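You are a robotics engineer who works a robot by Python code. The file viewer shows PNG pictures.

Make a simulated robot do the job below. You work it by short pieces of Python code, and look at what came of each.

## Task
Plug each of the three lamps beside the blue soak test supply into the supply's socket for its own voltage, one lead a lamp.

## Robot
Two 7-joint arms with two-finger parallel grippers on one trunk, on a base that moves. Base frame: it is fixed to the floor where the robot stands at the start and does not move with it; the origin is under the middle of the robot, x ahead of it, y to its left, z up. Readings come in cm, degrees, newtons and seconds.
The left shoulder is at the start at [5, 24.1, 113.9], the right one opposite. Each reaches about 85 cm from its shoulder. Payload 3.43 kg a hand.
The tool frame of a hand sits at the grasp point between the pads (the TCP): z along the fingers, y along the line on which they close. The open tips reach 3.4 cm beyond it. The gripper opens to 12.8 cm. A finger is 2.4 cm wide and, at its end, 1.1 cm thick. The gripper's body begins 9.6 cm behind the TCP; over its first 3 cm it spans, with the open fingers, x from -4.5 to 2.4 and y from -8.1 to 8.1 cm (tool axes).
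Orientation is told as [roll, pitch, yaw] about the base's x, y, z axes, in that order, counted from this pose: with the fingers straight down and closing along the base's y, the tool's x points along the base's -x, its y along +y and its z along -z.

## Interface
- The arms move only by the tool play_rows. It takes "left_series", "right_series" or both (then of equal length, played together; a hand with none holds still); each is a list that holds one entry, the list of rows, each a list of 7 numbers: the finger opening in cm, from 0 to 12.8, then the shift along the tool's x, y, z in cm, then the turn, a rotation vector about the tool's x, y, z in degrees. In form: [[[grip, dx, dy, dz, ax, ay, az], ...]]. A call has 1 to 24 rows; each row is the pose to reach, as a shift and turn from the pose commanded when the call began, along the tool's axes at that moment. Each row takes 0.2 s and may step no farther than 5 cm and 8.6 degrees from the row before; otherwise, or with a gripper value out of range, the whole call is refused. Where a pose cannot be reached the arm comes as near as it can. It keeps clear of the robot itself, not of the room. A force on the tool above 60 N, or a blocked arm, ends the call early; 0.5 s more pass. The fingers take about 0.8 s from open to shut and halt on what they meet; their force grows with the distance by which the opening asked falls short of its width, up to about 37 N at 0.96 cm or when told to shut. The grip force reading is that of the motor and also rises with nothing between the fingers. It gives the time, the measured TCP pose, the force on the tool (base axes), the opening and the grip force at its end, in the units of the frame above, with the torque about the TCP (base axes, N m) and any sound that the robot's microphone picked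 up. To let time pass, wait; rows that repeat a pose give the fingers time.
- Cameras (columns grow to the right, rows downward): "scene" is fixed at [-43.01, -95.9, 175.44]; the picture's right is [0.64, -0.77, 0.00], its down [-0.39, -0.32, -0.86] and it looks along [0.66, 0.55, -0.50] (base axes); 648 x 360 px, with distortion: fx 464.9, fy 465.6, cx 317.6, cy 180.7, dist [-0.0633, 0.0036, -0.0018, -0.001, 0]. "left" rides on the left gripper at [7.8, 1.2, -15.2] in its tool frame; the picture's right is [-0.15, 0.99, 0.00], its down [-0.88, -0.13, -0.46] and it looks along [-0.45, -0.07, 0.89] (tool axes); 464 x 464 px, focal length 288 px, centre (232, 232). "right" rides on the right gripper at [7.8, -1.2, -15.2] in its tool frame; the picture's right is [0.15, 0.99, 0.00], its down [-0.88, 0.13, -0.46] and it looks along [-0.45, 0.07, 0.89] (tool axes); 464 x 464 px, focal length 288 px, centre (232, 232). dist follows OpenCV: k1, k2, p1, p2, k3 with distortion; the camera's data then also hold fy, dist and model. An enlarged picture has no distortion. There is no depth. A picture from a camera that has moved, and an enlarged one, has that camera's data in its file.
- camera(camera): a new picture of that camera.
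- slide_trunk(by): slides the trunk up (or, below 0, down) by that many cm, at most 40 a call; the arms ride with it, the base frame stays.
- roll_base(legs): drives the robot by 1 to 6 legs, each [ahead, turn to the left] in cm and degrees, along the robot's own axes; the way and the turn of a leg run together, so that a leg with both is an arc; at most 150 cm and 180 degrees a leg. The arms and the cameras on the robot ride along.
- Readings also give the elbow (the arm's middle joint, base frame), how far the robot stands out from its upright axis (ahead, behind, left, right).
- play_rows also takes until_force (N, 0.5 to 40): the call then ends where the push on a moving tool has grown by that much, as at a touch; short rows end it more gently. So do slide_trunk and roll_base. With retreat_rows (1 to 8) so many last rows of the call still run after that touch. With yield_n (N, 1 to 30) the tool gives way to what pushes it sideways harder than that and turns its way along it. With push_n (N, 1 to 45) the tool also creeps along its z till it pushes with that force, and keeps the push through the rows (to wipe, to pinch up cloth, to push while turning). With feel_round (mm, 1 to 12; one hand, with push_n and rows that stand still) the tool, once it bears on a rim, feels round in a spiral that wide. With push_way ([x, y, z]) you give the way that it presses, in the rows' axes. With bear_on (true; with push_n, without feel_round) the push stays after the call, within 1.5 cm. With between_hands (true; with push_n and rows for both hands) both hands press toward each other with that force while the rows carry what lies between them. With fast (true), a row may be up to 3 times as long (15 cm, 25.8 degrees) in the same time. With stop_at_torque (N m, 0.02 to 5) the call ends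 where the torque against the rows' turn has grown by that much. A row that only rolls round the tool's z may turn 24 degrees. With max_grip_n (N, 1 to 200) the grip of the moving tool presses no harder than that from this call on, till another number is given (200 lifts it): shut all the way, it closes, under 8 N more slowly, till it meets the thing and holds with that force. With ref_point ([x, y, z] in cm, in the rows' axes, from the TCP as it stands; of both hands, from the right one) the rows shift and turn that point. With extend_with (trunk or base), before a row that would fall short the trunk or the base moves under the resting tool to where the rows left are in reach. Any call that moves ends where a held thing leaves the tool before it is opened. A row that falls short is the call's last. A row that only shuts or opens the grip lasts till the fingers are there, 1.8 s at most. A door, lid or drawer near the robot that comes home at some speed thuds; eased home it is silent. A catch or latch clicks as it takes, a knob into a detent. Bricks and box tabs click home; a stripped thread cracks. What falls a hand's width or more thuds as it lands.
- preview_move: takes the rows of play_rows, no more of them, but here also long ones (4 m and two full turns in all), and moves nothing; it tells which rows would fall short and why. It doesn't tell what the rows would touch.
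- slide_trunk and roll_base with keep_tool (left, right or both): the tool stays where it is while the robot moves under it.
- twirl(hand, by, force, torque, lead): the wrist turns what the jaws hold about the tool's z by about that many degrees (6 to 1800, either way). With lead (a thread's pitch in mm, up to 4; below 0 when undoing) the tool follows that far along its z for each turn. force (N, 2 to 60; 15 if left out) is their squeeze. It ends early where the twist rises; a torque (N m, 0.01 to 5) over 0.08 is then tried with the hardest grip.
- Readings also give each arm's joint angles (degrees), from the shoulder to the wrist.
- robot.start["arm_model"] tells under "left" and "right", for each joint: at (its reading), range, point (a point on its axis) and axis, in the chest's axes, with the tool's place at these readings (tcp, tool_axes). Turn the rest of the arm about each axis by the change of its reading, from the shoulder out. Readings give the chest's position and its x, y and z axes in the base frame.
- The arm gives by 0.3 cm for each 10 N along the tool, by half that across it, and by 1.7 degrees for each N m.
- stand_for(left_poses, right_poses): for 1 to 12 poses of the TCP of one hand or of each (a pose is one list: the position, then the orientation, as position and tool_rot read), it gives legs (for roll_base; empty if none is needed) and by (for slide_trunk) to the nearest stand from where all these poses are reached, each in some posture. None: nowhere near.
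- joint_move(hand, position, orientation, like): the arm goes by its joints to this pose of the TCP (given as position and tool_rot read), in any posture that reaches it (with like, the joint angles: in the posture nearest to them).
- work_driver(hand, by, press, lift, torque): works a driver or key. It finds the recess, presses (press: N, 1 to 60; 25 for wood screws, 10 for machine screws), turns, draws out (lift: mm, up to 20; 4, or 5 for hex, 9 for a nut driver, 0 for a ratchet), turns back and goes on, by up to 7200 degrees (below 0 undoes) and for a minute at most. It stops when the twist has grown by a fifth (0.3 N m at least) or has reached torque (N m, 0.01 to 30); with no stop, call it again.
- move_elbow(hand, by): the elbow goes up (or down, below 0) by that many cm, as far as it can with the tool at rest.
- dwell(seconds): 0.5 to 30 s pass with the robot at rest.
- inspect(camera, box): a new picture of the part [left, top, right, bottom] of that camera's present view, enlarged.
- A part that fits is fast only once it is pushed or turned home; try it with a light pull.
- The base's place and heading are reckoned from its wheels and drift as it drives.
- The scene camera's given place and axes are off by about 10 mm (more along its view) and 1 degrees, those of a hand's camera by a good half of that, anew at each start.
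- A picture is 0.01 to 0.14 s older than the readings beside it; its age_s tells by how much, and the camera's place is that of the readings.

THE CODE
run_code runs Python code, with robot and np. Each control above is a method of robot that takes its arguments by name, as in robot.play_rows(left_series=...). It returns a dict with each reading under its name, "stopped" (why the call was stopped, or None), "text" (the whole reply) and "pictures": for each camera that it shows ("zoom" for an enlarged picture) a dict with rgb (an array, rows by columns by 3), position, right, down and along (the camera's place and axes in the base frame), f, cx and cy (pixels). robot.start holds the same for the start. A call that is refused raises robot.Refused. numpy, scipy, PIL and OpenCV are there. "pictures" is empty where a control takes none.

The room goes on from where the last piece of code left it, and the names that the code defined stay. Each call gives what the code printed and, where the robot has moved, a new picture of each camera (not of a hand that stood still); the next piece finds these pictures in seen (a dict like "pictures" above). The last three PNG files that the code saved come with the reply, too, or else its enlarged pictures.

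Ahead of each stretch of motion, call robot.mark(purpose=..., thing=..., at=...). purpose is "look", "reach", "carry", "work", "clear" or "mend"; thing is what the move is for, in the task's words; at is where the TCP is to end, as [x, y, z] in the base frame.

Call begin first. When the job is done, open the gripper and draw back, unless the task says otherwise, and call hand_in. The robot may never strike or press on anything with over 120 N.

Request:
begin()

```text
The code runs in /workdir/runs/start0.
clock: 0.0
left_position: [43.05, 9.01, 116.37]
left_tool_rot: [0.0, 0.0, 0.0]
left_force: [0.3, 0.6, -0.2]
left_ft_torque: [0.01, -0.01, -0.02]
left_gripper_width: 12.8
left_finger_force: 0.2
left_joint angles: [114.2, 21.1, -75.0, 82.3, -68.7, 115.2, -110.8]
left_elbow: [31.76, 33.28, 126.17]
right_position: [30.18, -21.91, 112.88]
right_tool_rot: [0.0, 0.0, 0.0]
right_force: [0.0, 0.5, -0.4]
right_ft_torque: [0.02, 0.0, 0.0]
right_gripper_width: 12.8
right_finger_force: 0.0
right_joint angles: [-8.3, 137.3, 41.7, 120.2, -36.8, 85.8, -130.0]
right_elbow: [9.88, -44.56, 137.13]
trunk travel left (down, up): [-31.0, 9.1]
robot x, y, heading: [-0.14, 0.53, 0.2]
stands out: [47.6, 28.0, 40.3, 51.3]
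chest position: [0.07, -0.01, 113.9]
chest axes: [[1.0, 0.0, 0.0], [0.0, 1.0, 0.0], [0.0, 0.0, 1.0]]
at 0 s; pictures: scene, right, left
```

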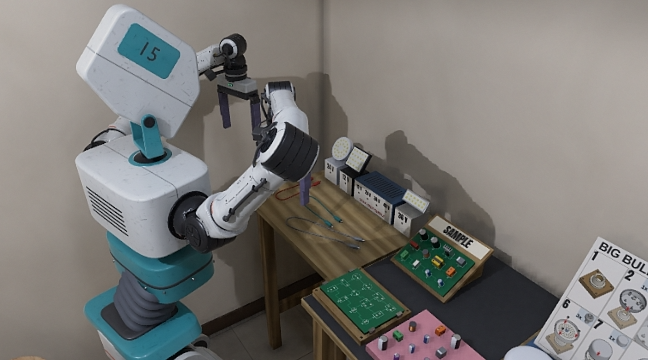

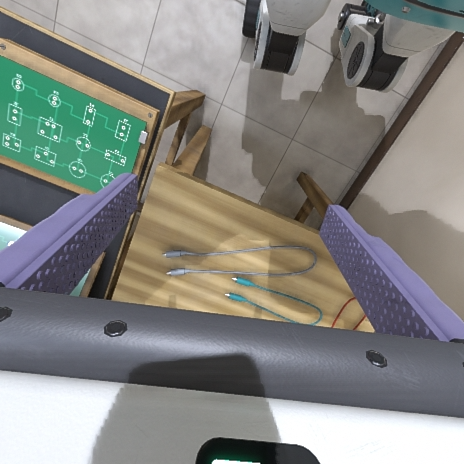

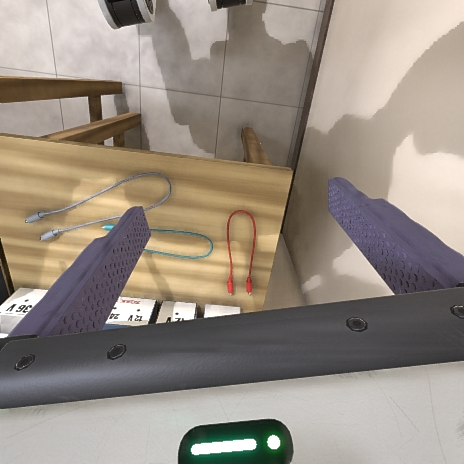

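```python
import cv2, json
from PIL import Image
print(robot.start.keys())
for k,v in robot.start['pictures'].items():
    print(k,{a:b for a,b in v.items() if a!='rgb'})
print(robot.start['arm_model'])
r=robot.inspect(camera='scene',box=[310,125,440,245]); z1=r['pictures']['zoom']; print(r['text'], z1['rgb'].shape)
r=robot.inspect(camera='scene',box=[255,160,385,270]); z2=r['pictures']['zoom']
r=robot.inspect(camera='left',box=[0,130,290,350]); z3=r['pictures']['zoom']
```

```text
dict_keys(['stopped', 'text', 'clock', 'left_position', 'left_tool_rot', 'left_force', 'left_ft_torque', 'left_gripper_width', 'left_finger_force', 'left_joint angles', 'left_elbow', 'right_position', 'right_tool_rot', 'right_force', 'right_ft_torque', 'right_gripper_width', 'right_finger_force', 'right_joint angles', 'right_elbow', 'trunk travel left (down, up)', 'robot x, y, heading', 'stands out', 'chest position', 'chest axes', 'pictures', 'arm_model'])
scene {'position': array([-43.01, -95.9 , 175.44]), 'right': array([ 0.6414, -0.7672,  0.    ]), 'down': array([-0.3867, -0.3233, -0.8637]), 'along': array([ 0.6626,  0.554 , -0.504 ]), 'f': 464.9, 'cx': 317.6, 'cy': 180.7, 'fy': 465.6, 'dist': array([-0.0633,  0.0036, -0.0018, -0.001 ,  0.    ]), 'model': 'radial', 'age_s': 0.026}
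right {'position': array([ 22.38, -23.21, 128.35]), 'right': array([-0.1466,  0.9892, -0.001 ]), 'down': array([0.8809, 0.1309, 0.4549]), 'along': array([ 0.4501,  0.0658, -0.8906]), 'f': 288.4, 'cx': 232.0, 'cy': 232.0, 'age_s': 0.04}
left {'position': array([ 35.38,  10.05, 131.45]), 'right': array([ 1.464e-01,  9.892e-01, -2.000e-04]), 'down': array([ 0.88  , -0.1302,  0.4568]), 'along': array([ 0.4519, -0.067 , -0.8896]), 'f': 288.4, 'cx': 232.0, 'cy': 232.0, 'age_s': 0.042}
{'left': {'at': [114.22, 21.07, -75.04, 82.34, -68.67, 115.16, -110.84], 'range': [[-66.0, 170.0], [-23.0, 147.0], [-147.0, 147.0], [2.0, 144.0], [-164.0, 164.0], [-115.0, 115.0], [-172.0, 172.0]], 'point': [[5.0, 17.68, 0.0], [5.0, 24.12, 0.0], [12.91, 27.46, 3.56], [31.8, 33.46, 12.62], [36.53, 26.3, 17.36], [43.11, 9.05, 26.05], [43.11, 9.04, 20.55]], 'axis': [[0.0, -1.0, 0.0], [-0.4102, 0.0, 0.912], [-0.851, -0.3596, -0.3828], [0.4809, -0.2409, -0.843], [-0.3225, 0.8455, -0.4256], [0.9344, 0.3563, -0.0002], [0.0, 0.0005, 1.0]], 'slides': [False, False, False, False, False, False, False], 'tcp': [43.11, 9.04, 2.45], 'tool_axes': [[-1.0, -0.0006, 0.0], [-0.0006, 1.0, -0.0005], [0.0, -0.0005, -1.0]]}, 'right': {'at': [-8.28, 137.28, 41.66, 120.24, -36.78, 85.77, -130.03], 'range': [[-66.0, 170.0], [-23.0, 147.0], [-147.0, 147.0], [2.0, 144.0], [-164.0, 164.0], [-115.0, 115.0], [-172.0, 172.0]], 'point': [[5.0, -17.67, 0.0], [5.0, -24.11, 0.0], [5.98, -30.42, 6.76], [9.89, -44.17, 23.22], [17.04, -37.52, 24.11], [30.13, -21.94, 22.61], [30.13, -21.94, 17.11]], 'axis': [[0.0, -1.0, 0.0], [-0.9896, 0.0, 0.144], [0.1058, -0.6784, 0.7271], [-0.5848, 0.5489, 0.5972], [0.6415, 0.7636, -0.0736], [-0.7656, 0.6433, 0.0001], [0.0, 0.0001, -1.0]], 'slides': [False, False, False, False, False, False, False],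 'tcp': [30.13, -21.94, -0.99], 'tool_axes': [[-1.0, 0.0, 0.0], [0.0, 1.0, 0.0001], [0.0, 0.0001, -1.0]]}}
2.98 times; it has an f, cx and cy of its own (359, 648, 3)
at 0 s; pictures: 002_zoom.png, 003_zoom.png, 004_zoom.png
```

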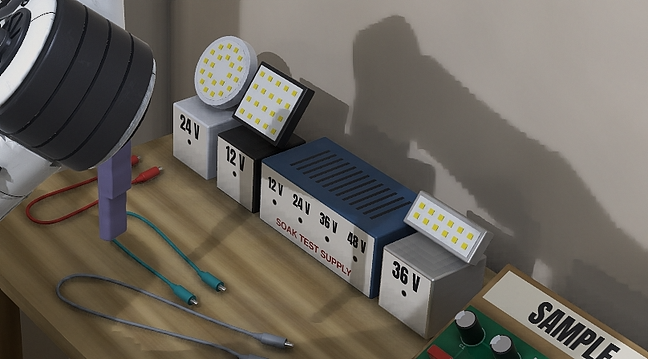

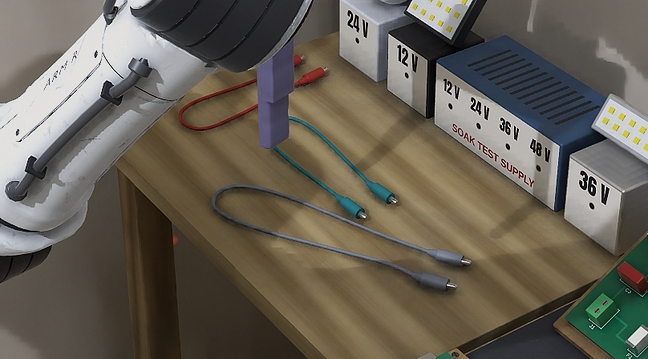

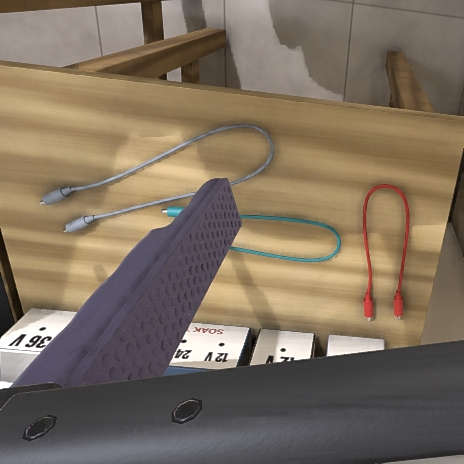

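```python
def zoom(cam,box,name=None,scale=2):
    r=robot.inspect(camera=cam,box=box); z=r['pictures']['zoom']
    if name:
        im=cv2.resize(z['rgb'],None,fx=scale,fy=scale,interpolation=cv2.INTER_CUBIC)
        Image.fromarray(im).save(name)
    return z
zA=zoom('scene',[315,150,423,210],'a.png')
zB=zoom('scene',[330,185,438,245],'b.png')
zC=zoom('scene',[270,195,378,255],'c.png')
for z in (zA,zB,zC): print({a:b for a,b in z.items() if a!='rgb'}, z['rgb'].shape)
```

```text
{'position': array([-43.01, -95.9 , 175.44]), 'right': array([ 0.6414, -0.7672,  0.    ]), 'down': array([-0.3867, -0.3233, -0.8637]), 'along': array([ 0.6626,  0.554 , -0.504 ]), 'f': 2774.9, 'cx': 15.5, 'cy': 183.4, 'age_s': 0.026} (359, 648, 3)
{'position': array([-43.01, -95.9 , 175.44]), 'right': array([ 0.6414, -0.7672,  0.    ]), 'down': array([-0.3867, -0.3233, -0.8637]), 'along': array([ 0.6626,  0.554 , -0.504 ]), 'f': 2766.9, 'cx': -73.8, 'cy': -25.8, 'age_s': 0.026} (359, 648, 3)
{'position': array([-43.01, -95.9 , 175.44]), 'right': array([ 0.6414, -0.7672,  0.    ]), 'down': array([-0.3867, -0.3233, -0.8637]), 'along': array([ 0.6626,  0.554 , -0.504 ]), 'f': 2774.9, 'cx': 285.3, 'cy': -85.4, 'age_s': 0.026} (359, 648, 3)
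at 0 s; pictures: a.png, b.png, c.png
```

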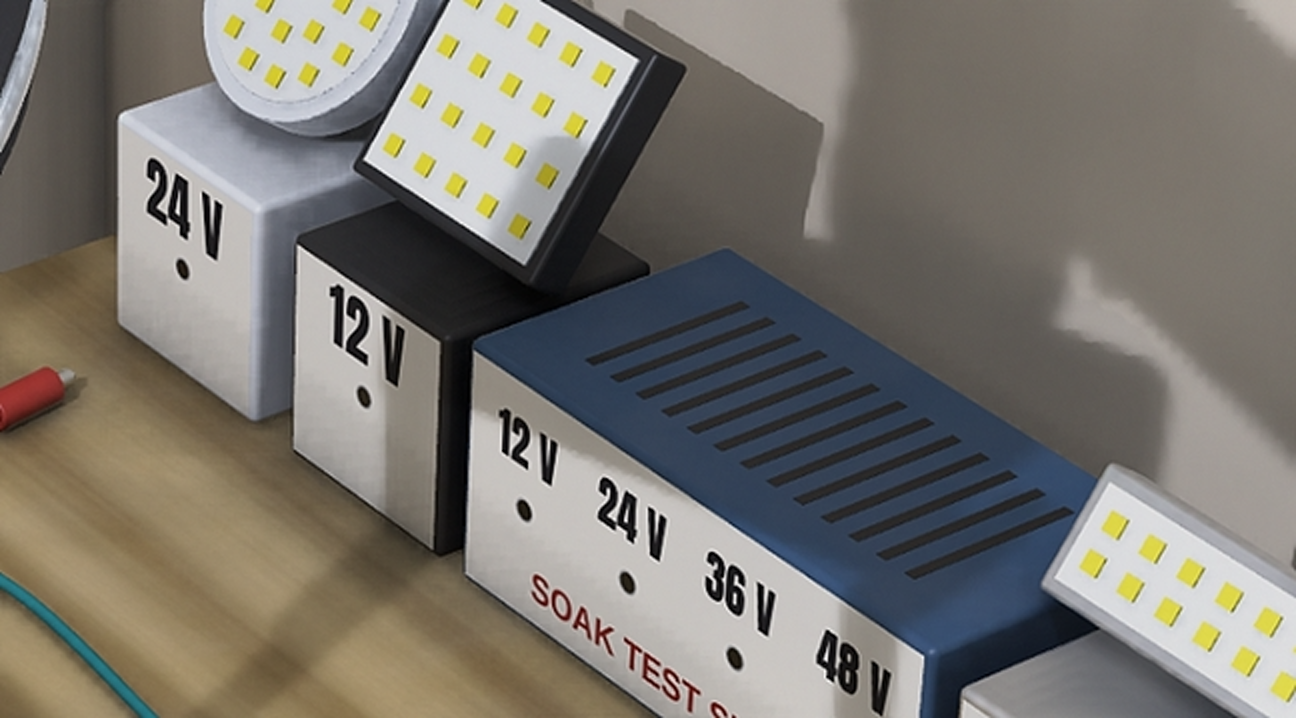

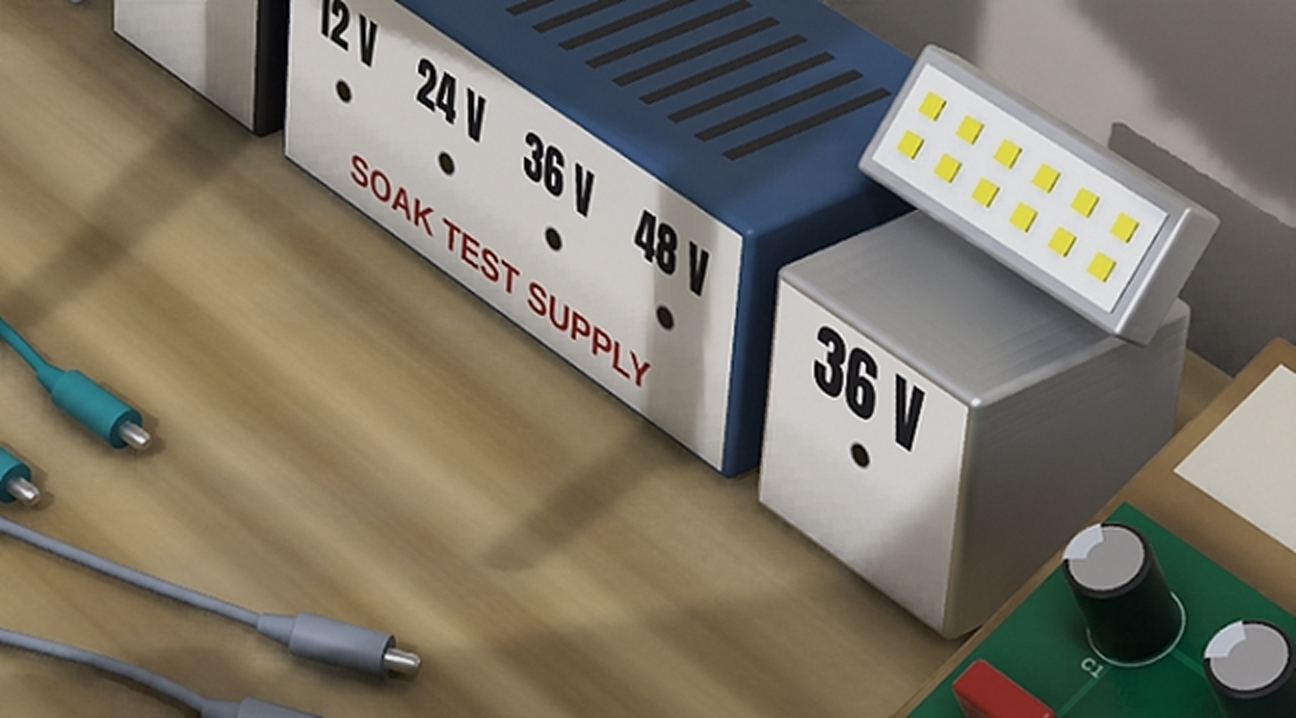

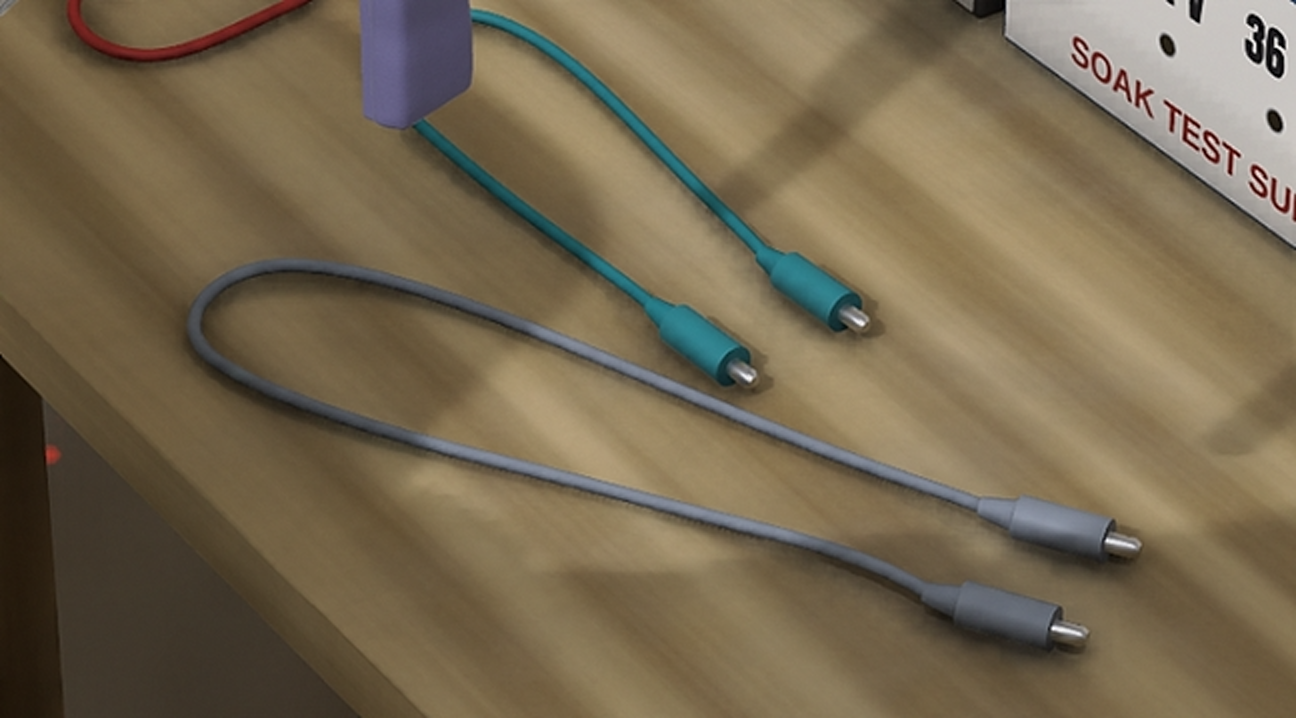

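```python
zL1=zoom('left',[10,180,130,300],'a.png')
zL2=zoom('left',[160,220,280,340],'b.png')
zR1=zoom('right',[150,220,260,330],'c.png')
zL3=zoom('left',[0,240,180,360])
for z in (zL1,zL2,zR1): print({a:b for a,b in z.items() if a!='rgb'}, z['rgb'].shape)
```

```text
{'position': array([ 35.38,  10.05, 131.45]), 'right': array([ 1.464e-01,  9.892e-01, -2.000e-04]), 'down': array([ 0.88  , -0.1302,  0.4568]), 'along': array([ 0.4519, -0.067 , -0.8896]), 'f': 1115.3, 'cx': 858.4, 'cy': 201.1, 'age_s': 0.042} (464, 464, 3)
{'position': array([ 35.38,  10.05, 131.45]), 'right': array([ 1.464e-01,  9.892e-01, -2.000e-04]), 'down': array([ 0.88  , -0.1302,  0.4568]), 'along': array([ 0.4519, -0.067 , -0.8896]), 'f': 1115.3, 'cx': 278.4, 'cy': 46.4, 'age_s': 0.042} (464, 464, 3)
{'position': array([ 22.38, -23.21, 128.35]), 'right': array([-0.1466,  0.9892, -0.001 ]), 'down': array([0.8809, 0.1309, 0.4549]), 'along': array([ 0.4501,  0.0658, -0.8906]), 'f': 1216.6, 'cx': 345.9, 'cy': 50.6, 'age_s': 0.04} (464, 464, 3)
at 0 s; pictures: a.png, b.png, c.png
```

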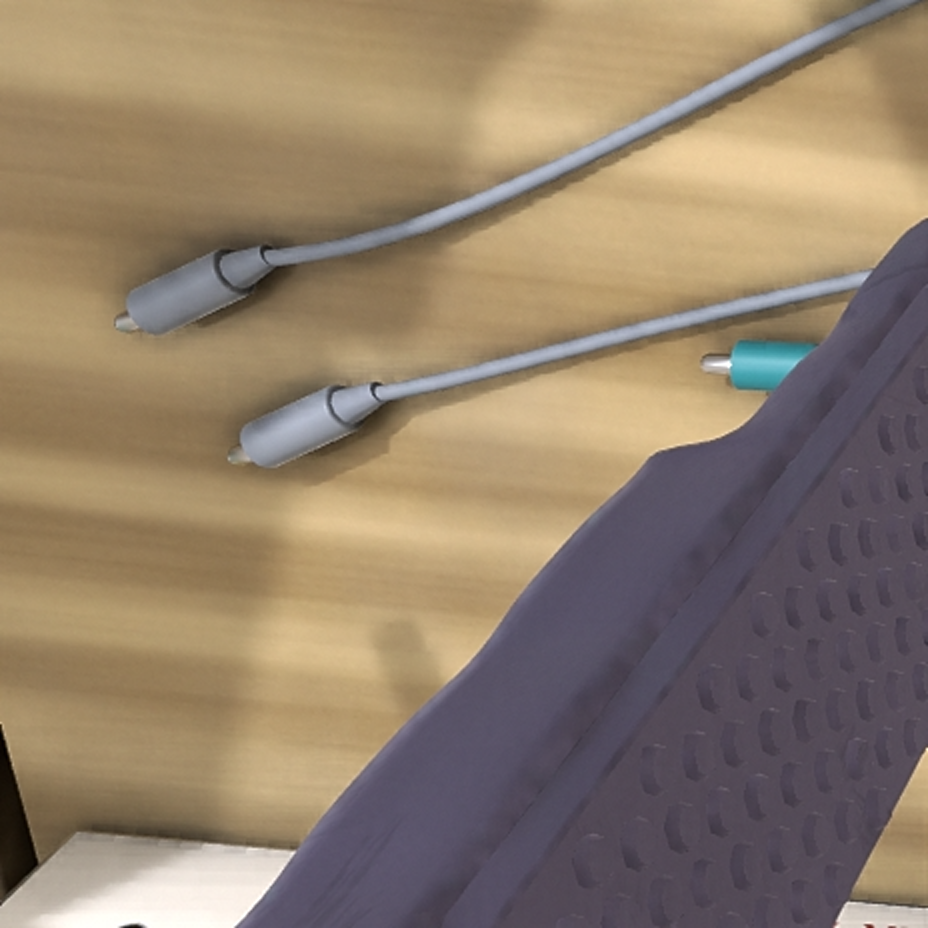

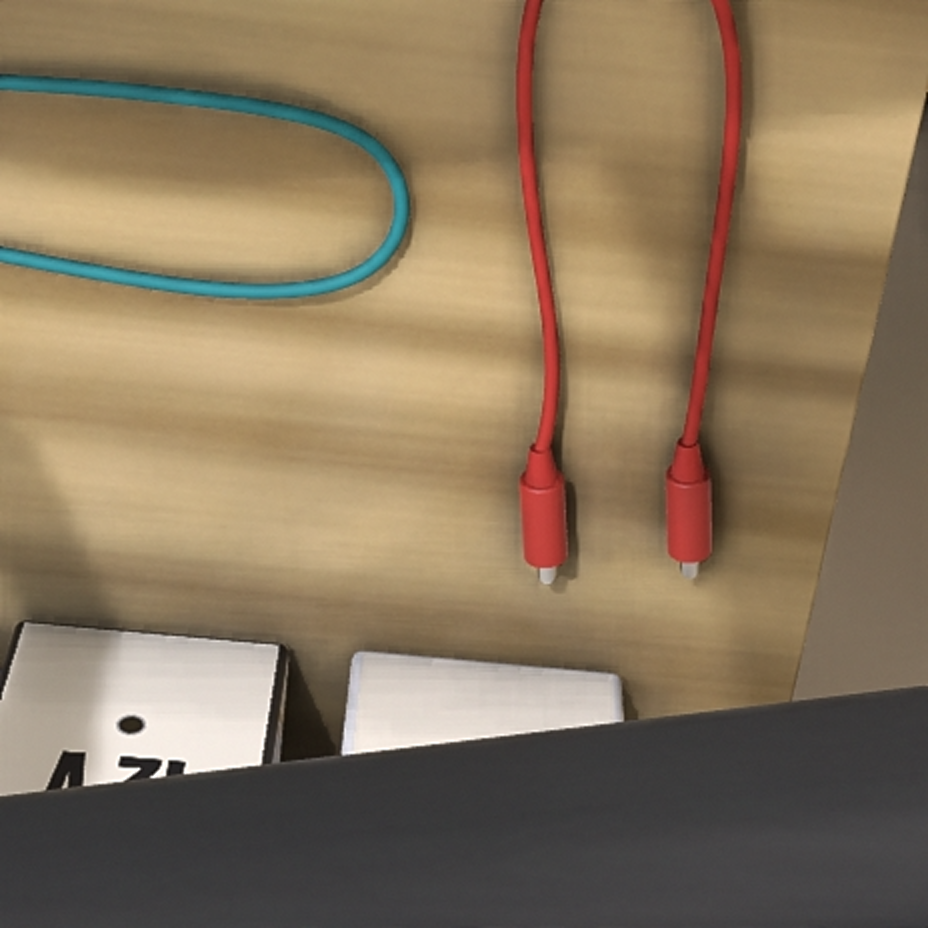

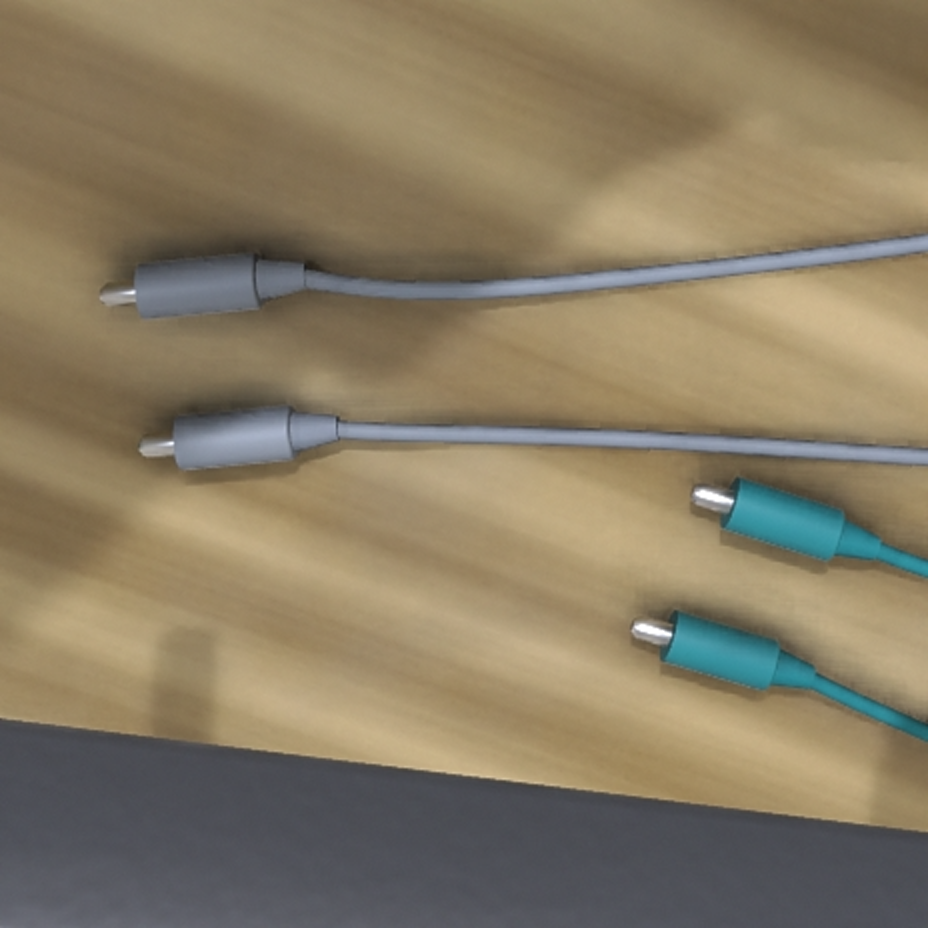

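```python
zD=zoom('scene',[255,160,363,220],'a.png')
zL3=zoom('left',[85,260,205,380],'b.png')
zL4=zoom('left',[0,250,90,340],'c.png')
```

```text
at 0 s; pictures: a.png, b.png, c.png
```

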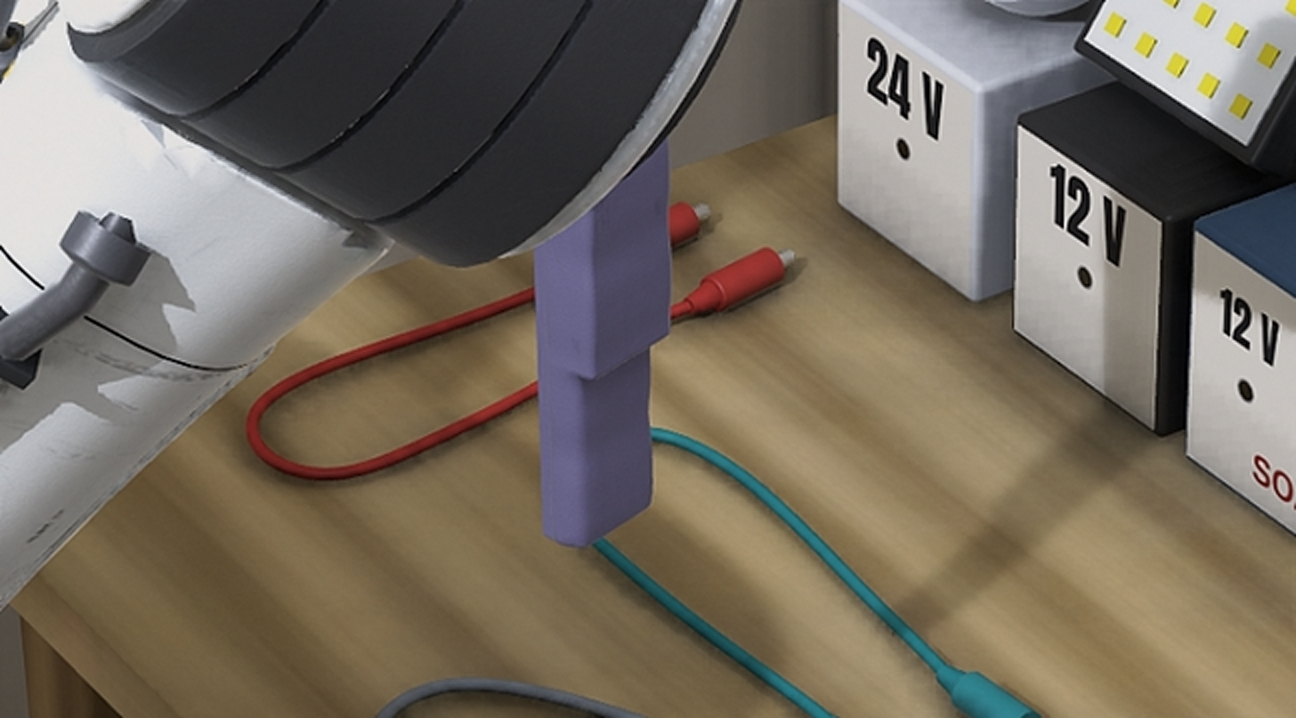

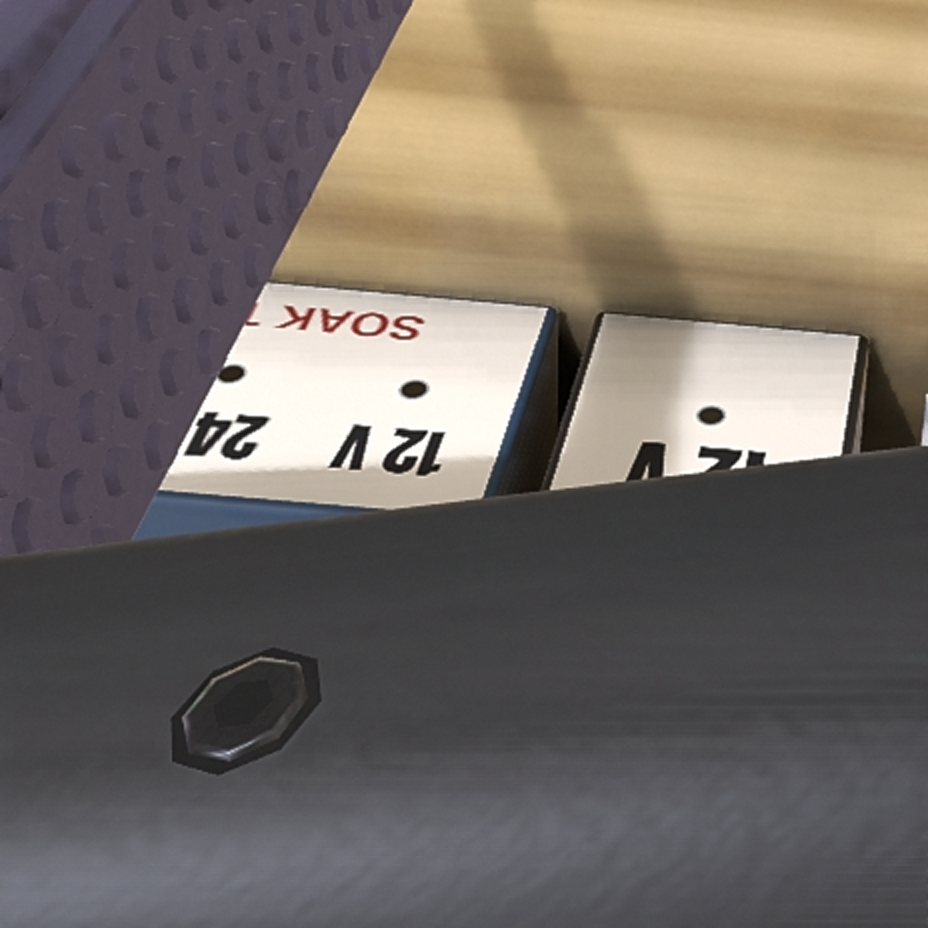

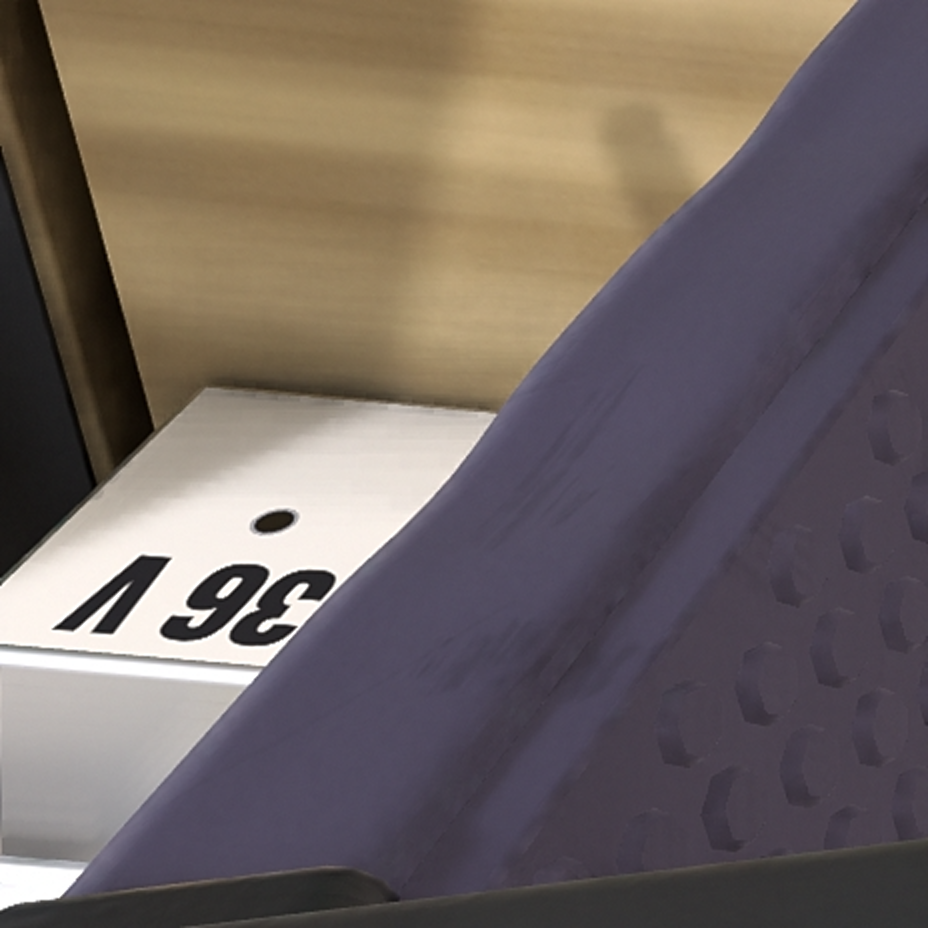

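```python
from scipy.spatial.transform import Rotation as Rot
from scipy.optimize import least_squares
np.set_printoptions(precision=2,suppress=True,linewidth=160)
OBS=[]
def meta(z): return {a:b for a,b in z.items() if a!='rgb'}
def ob(cam,z,s,sig=1.0,**pts):
    for n,(u,v) in pts.items(): OBS.append((cam,meta(z),n,u/s,v/s,sig))
ob('scene',zA,2,L24=(183,269),L12=(364,397),S12=(525,510),S24=(628,582),S36=(736,658),r1t=(73,376),L12bl=(294,451),L12br=(435,551),Sbl=(466,576),L24bl=(119,322),L24br=(252,419))
ob('scene',zB,2,S12=(344,90),S24=(447,163),S36=(554,239),S48=(665,317),L36=(860,455),L36br=(944,636),L36bl=(759,499),Sbr=(722,472))
ob('scene',zC,2,g1t=(1088,637),g2t=(1141,548),t1t=(755,381),t2t=(867,326),g1b=(924,593),g2b=(980,506),t1b=(648,301),t2b=(762,253))
ob('scene',zD,2,r1t=(792,257),r2t=(708,210),r1b=(690,304))
ob('left',zL1,2,g1t=(116,324),g2t=(229,457),t1t=(701,363),g1b=(268,257),g2b=(379,393))
ob('left',zL2,2,r1t=(547,583),r2t=(689,577),r1b=(541,449),r2b=(689,444),L12=(131,724),L12bl=(281,646),L12br=(23,623),L24br=(358,654),L24bl=(619,675))
ob('left',zL3,2,S12=(414,389),S24=(231,373),Sbl=(549,308))
ob('left',zL4,2,L36=(274,521),L36br=(205,388))
ob('right',zR1,2,g1t=(100,296),g2t=(138,448),t1t=(692,494),t2t=(631,628),g1b=(306,277),g2b=(338,429),t1b=(880,549),t2b=(814,677))
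CAL={c:np.zeros(6) for c in('scene','left','right')}
def campose(cam,z,cal=None):
    c=(cal or CAL)[cam]
    R=np.stack([z['right'],z['down'],z['along']],1)
    U,_,Vt=np.linalg.svd(R); R=U@Vt
    return z['position']+R@c[:3], R@Rot.from_rotvec(np.radians(c[3:])).as_matrix()
def proj(cam,z,P,cal=None):
    p,R=campose(cam,z,cal); q=(np.asarray(P)-p)@R
    return np.stack([z['f']*q[...,0]/q[...,2]+z['cx'],z['f']*q[...,1]/q[...,2]+z['cy']],-1)
def ray(cam,z,u,v):
    p,R=campose(cam,z); d=R@np.array([(u-z['cx'])/z['f'],(v-z['cy'])/z['f'],1]); return p,d/np.linalg.norm(d)
def onz(cam,z,u,v,h):
    p,d=ray(cam,z,u,v); return p+d*(h-p[2])/d[2]
PT={}
def BA(extra=None,verbose=True):
    names=sorted({o[2] for o in OBS})
    x0=[CAL[c] for c in('scene','left','right')]
    for n in names:
        if n not in PT:
            o=[o for o in OBS if o[2]==n][0]; PT[n]=onz(o[0],o[1],o[3],o[4],76)
        x0.append(PT[n])
    x0=np.concatenate(x0)
    def un(x): return {'scene':x[:6],'left':x[6:12],'right':x[12:18]},{n:x[18+3*i:21+3*i] for i,n in enumerate(names)}
    def f(x):
        cal,P=un(x); r=[]
        for cam,z,n,u,v,s in OBS: r+=list((proj(cam,z,P[n],cal)-[u,v])/s)
        r+=list(cal['scene']/[1,1,1.5,.8,.8,.8])
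        for c in('left','right'): r+=list(cal[c]/[.4,.4,.6,.45,.45,.45])
        if extra: r+=list(extra(cal,P))
        return np.array(r)
    s=least_squares(f,x0,loss='soft_l1',f_scale=2)
    cal,P=un(s.x); CAL.update(cal); PT.update(P)
    cov=np.linalg.pinv(s.jac.T@s.jac); sd=np.sqrt(np.diag(cov))
    if verbose:
        for i,c in enumerate(cal): print(c,cal[c],sd[6*i:6*i+6])
        for i,n in enumerate(names): print(n,P[n],sd[18+3*i:21+3*i])
        res=s.fun[:2*len(OBS)].reshape(-1,2); print('rms',np.sqrt((res**2).mean()))
        for o,r_ in zip(OBS,res):
            if np.abs(r_).max()>2: print('big',o[0],o[2],r_)
def ex(cal,P):
    r=[]
    pl=[n for n in P if n[0] in 'grt' and len(n)==3]
    m=np.mean([P[n][2] for n in pl]); r+=[(P[n][2]-m)/.1 for n in pl]
    b=[n for n in P if n.endswith(('bl','br'))]
    mb=np.mean([P[n][2] for n in b]); r+=[(P[n][2]-mb)/.08 for n in b]
    r.append((m-mb-0.65)/.15)
    r+=list((P['S12']-2*P['S24']+P['S36'])/.02)+list((P['S24']-2*P['S36']+P['S48'])/.02)
    r.append((P['S12'][2]-P['S48'][2])/.02)
    d=P['L24bl']-P['L24br']; e=P['L24']-P['L24br']; r.append((d[0]*e[1]-d[1]*e[0])/np.linalg.norm(d)/.1)
    return r
BA(ex)
```

```text
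scene [-0.15  0.51  0.16 -0.54 -0.48  0.1 ] [0.74 0.77 1.3  0.24 0.29 0.31]
left [ 0.01  0.11 -0.36  0.1   0.12  0.41] [0.37 0.35 0.47 0.32 0.31 0.26]
right [-0.01 -0.04  0.24  0.16  0.05 -0.26] [0.34 0.35 0.45 0.37 0.36 0.3 ]
L12 [76.1  -7.71 85.48] [0.72 0.42 0.69]
L12bl [77.23 -4.19 81.63] [0.75 0.43 0.72]
L12br [ 75.22 -11.3   81.68] [0.72 0.42 0.72]
L24 [78.89  1.77 85.4 ] [0.79 0.48 0.71]
L24bl [79.88  5.3  81.63] [0.8  0.48 0.73]
L24br [77.83 -2.02 81.67] [0.76 0.44 0.72]
L36 [ 67.83 -37.18  85.51] [0.65 0.49 0.7 ]
L36bl [ 69.01 -33.56  81.65] [0.68 0.48 0.73]
L36br [ 66.93 -40.8   81.68] [0.66 0.52 0.73]
S12 [ 73.97 -15.42  85.49] [0.69 0.42 0.68]
S24 [ 72.66 -20.1   85.49] [0.68 0.42 0.68]
S36 [ 71.36 -24.79  85.49] [0.66 0.43 0.68]
S48 [ 70.05 -29.46  85.49] [0.66 0.45 0.69]
Sbl [ 74.8  -12.8   81.64] [0.72 0.42 0.72]
Sbr [ 69.44 -32.07  81.65] [0.69 0.47 0.73]
g1b [ 51.17 -27.54  82.03] [0.51 0.41 0.7 ]
g1t [ 52.33 -32.    82.08] [0.52 0.44 0.7 ]
g2b [ 55.09 -26.47  82.04] [0.54 0.41 0.7 ]
g2t [ 56.25 -30.94  82.1 ] [0.55 0.44 0.71]
r1b [71.24  4.36 82.08] [0.69 0.44 0.71]
r1t [75.77  3.82 82.04] [0.75 0.46 0.71]
r2b [71.67  8.38 82.08] [0.7  0.47 0.71]
r2t [76.2   7.81 82.08] [0.76 0.48 0.71]
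t1b [ 56.46 -13.65  82.14] [0.56 0.39 0.71]
t1t [ 55.57 -18.25  82.07] [0.53 0.38 0.7 ]
t2b [ 60.52 -14.53  82.05] [0.59 0.4  0.71]
t2t [ 59.66 -19.08  82.08] [0.58 0.4  0.71]
rms 0.3388012909356802
at 0 s; pictures: none, as the robot has not moved
```

```python
S0=robot.start['pictures']
TZ=81.5
L=S0['left']; Rr=S0['right']
print('table corner L',onz('left',L,293,168,TZ),'front edge',onz('left',L,0,134,TZ),'left edge',onz('left',L,263,309,TZ))
print('table corner R',onz('right',Rr,159,164,TZ),onz('right',Rr,113,298,TZ),onz('right',Rr,320,231,TZ))
print('wall floor',onz('left',L,326,0,0),onz('left',L,287,165,0),onz('right',Rr,464,12,0),onz('right',Rr,346,205,0))
print('leg L',onz('left',L,247,129,0),'leg R',onz('right',Rr,303,175,0),onz('right',Rr,204,128,0),onz('left',L,138,118,0),onz('left',L,120,86,0))
print('other table corner',onz('right',Rr,174,92,TZ),onz('right',Rr,0,13,TZ))
print('wheels',onz('right',Rr,278,72,8),onz('right',Rr,372,90,8),onz('left',L,130,27,8),onz('left',L,230,9,8))
def ortho(cam,z,h,x0=35,x1=95,y0=-50,y1=25,k=12):
    xs=x1-(np.arange(int((x1-x0)*k))+.5)/k; ys=y1-(np.arange(int((y1-y0)*k))+.5)/k
    X,Y=np.meshgrid(xs,ys,indexing='ij'); uv=proj(cam,z,np.stack([X,Y,np.full_like(X,h)],-1)).astype(np.float32)-.5
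    im=cv2.remap(z['rgb'],uv[...,0],uv[...,1],cv2.INTER_CUBIC)
    return im
im=ortho('left',L,82); im2=ortho('right',Rr,82)
for I in (im,im2):
  for x in range(40,95,10):
    cv2.line(I,(0,(95-x)*12),(900,(95-x)*12),(255,255,255),1); cv2.putText(I,str(x),(2,(95-x)*12),0,.5,(255,255,0))
  for y in range(-40,25,10):
    cv2.line(I,((25-y)*12,0),((25-y)*12,720),(255,255,255),1); cv2.putText(I,str(y),((25-y)*12,12),0,.5,(255,255,0))
Image.fromarray(im).save('a.png');Image.fromarray(im2).save('b.png')
zoom('scene',[40,0,440,360],'c.png')
```

```text
table corner L [49.92 18.95 81.5 ] front edge [ 36.74 -28.95  81.5 ] left edge [81.29 10.38 81.5 ]
table corner R [ 35.43 -33.29  81.5 ] [ 64.57 -41.59  81.5 ] [43.22 -4.04 81.5 ]
wall floor [13.51 48.7   0.  ] [71.77 30.68  0.  ] [-13.38  55.21   0.  ] [64.27 37.69  0.  ]
leg L [53.39 14.53  0.  ] leg R [53.25 13.71  0.  ] [ 39.97 -32.74   0.  ] [ 41.89 -30.84   0.  ] [ 29.02 -34.45   0.  ]
other table corner [ 24.54 -31.52  81.5 ] [ 18.65 -54.64  81.5 ]
wheels [15.55 -7.57  8.  ] [16.01 28.42  8.  ] [ 12.06 -22.2    8.  ] [12.33 13.51  8.  ]
at 0 s; pictures: a.png, b.png, c.png
```

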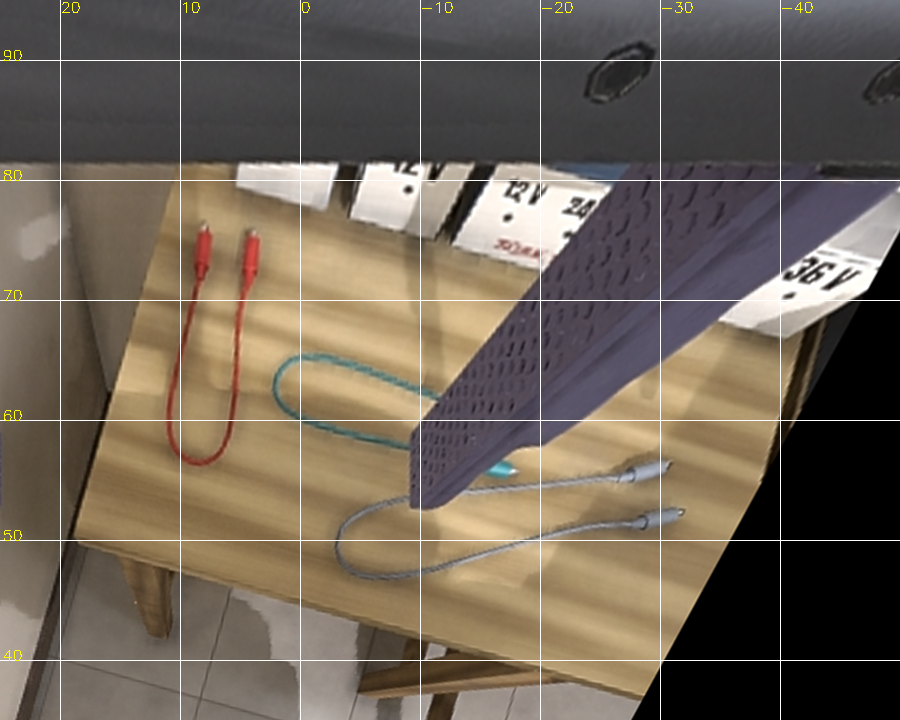

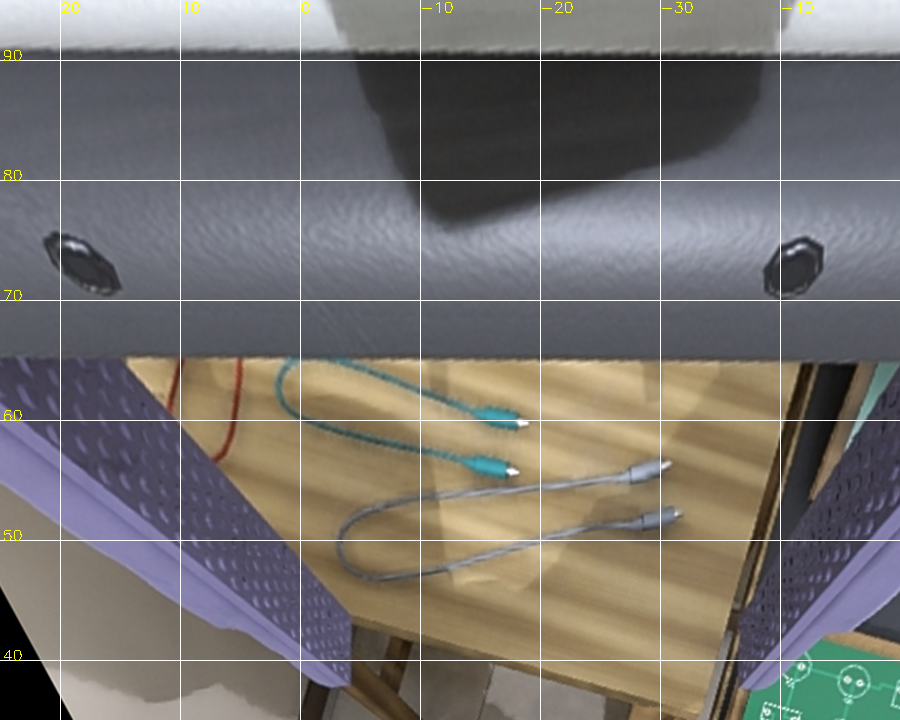

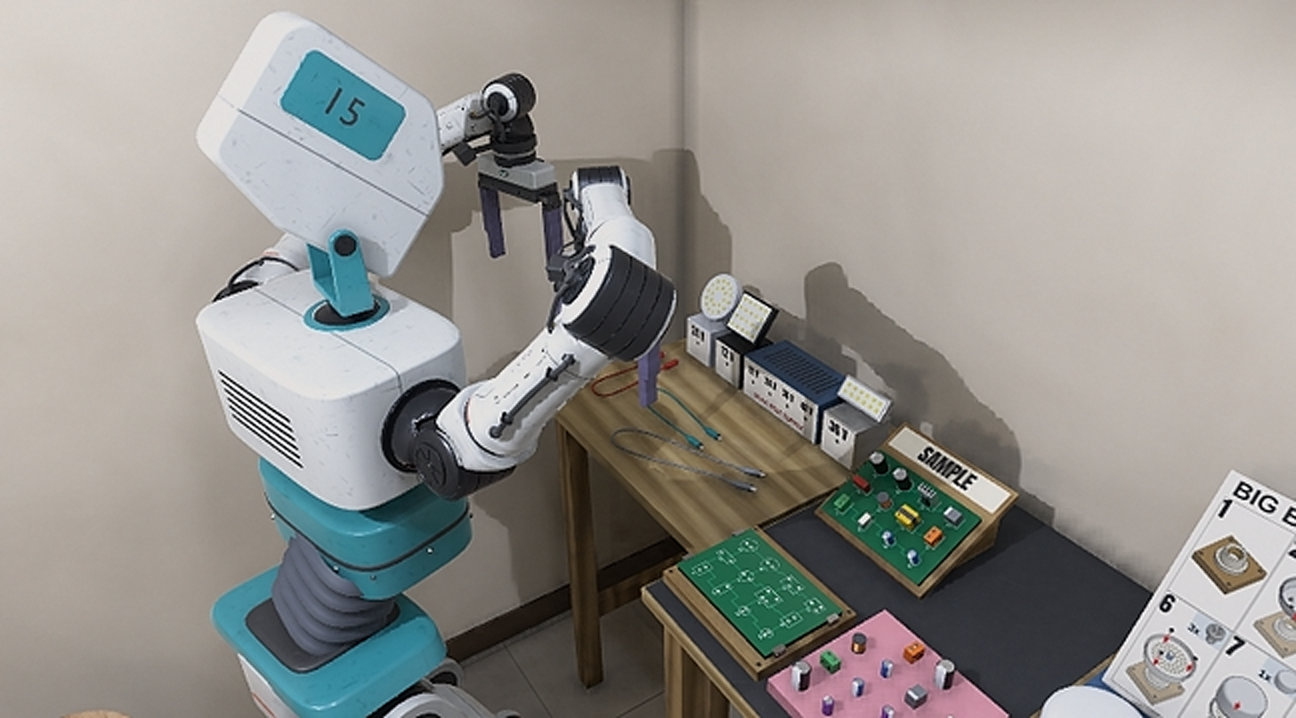

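```python
R0=np.diag([-1.,1,-1])
def Rof(rpy): return Rot.from_euler('xyz',rpy,degrees=True).as_matrix()@R0
def rpyof(R): return Rot.from_matrix(R@R0.T).as_euler('xyz',degrees=True)
TILT=10
def dirv(yaw): return np.array([np.cos(np.radians(yaw)),np.sin(np.radians(yaw)),0])
def yawof(d): return np.degrees(np.arctan2(d[1],d[0]))
def gpose(tip,yaw,back=2.6,dz=-0.3):
    R=Rof([0,-TILT,yaw]); c=np.array(tip)-back*dirv(yaw)+[0,0,dz]
    return c-3.4*R[:,2],R
poses=[]
for n in ['t1','t2','g1','g2','r1','r2']:
    y=yawof(PT[n+'t']-PT[n+'b']); p,R=gpose(PT[n+'t'],y); poses.append(list(p)+[0,-TILT,y]); print(n,p,y)
for n in ['L12','S12','S36','L36','S24','L24']:
    p,R=gpose(PT[n]+0.95*dirv(-15.6),-15.6); poses.append(list(p)+[0,-TILT,-15.6])
poses=[[float(a) for a in p] for p in poses]
r=robot.stand_for(left_poses=poses); print(r['text'])
r=robot.stand_for(right_poses=poses); print(r['text'])
zoom('scene',[0,240,330,360],'a.png')
zoom('right',[150,0,464,260],'b.png')
zoom('scene',[200,60,300,150],'c.png')
```

```text
t1 [ 56.18 -15.12  85.12] -100.95323778582112
t2 [ 60.26 -15.95  85.12] -100.68589417995327
g1 [ 51.53 -28.91  85.12] -75.50096309136909
g2 [ 55.45 -27.86  85.15] -75.47370705345415
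r1 [72.61  4.2  85.08] -6.7751093768684365
r2 [73.03  8.21 85.13] -7.143223296999962
legs: [[0.0, -45.0], [10.61, 0.0], [0.0, -15.0]]
by: 0.0
legs: [[0.0, 26.6], [16.77, 0.0], [0.0, -11.6]]
by: 0.0
at 0 s; pictures: scene, a.png, b.png, c.png
```

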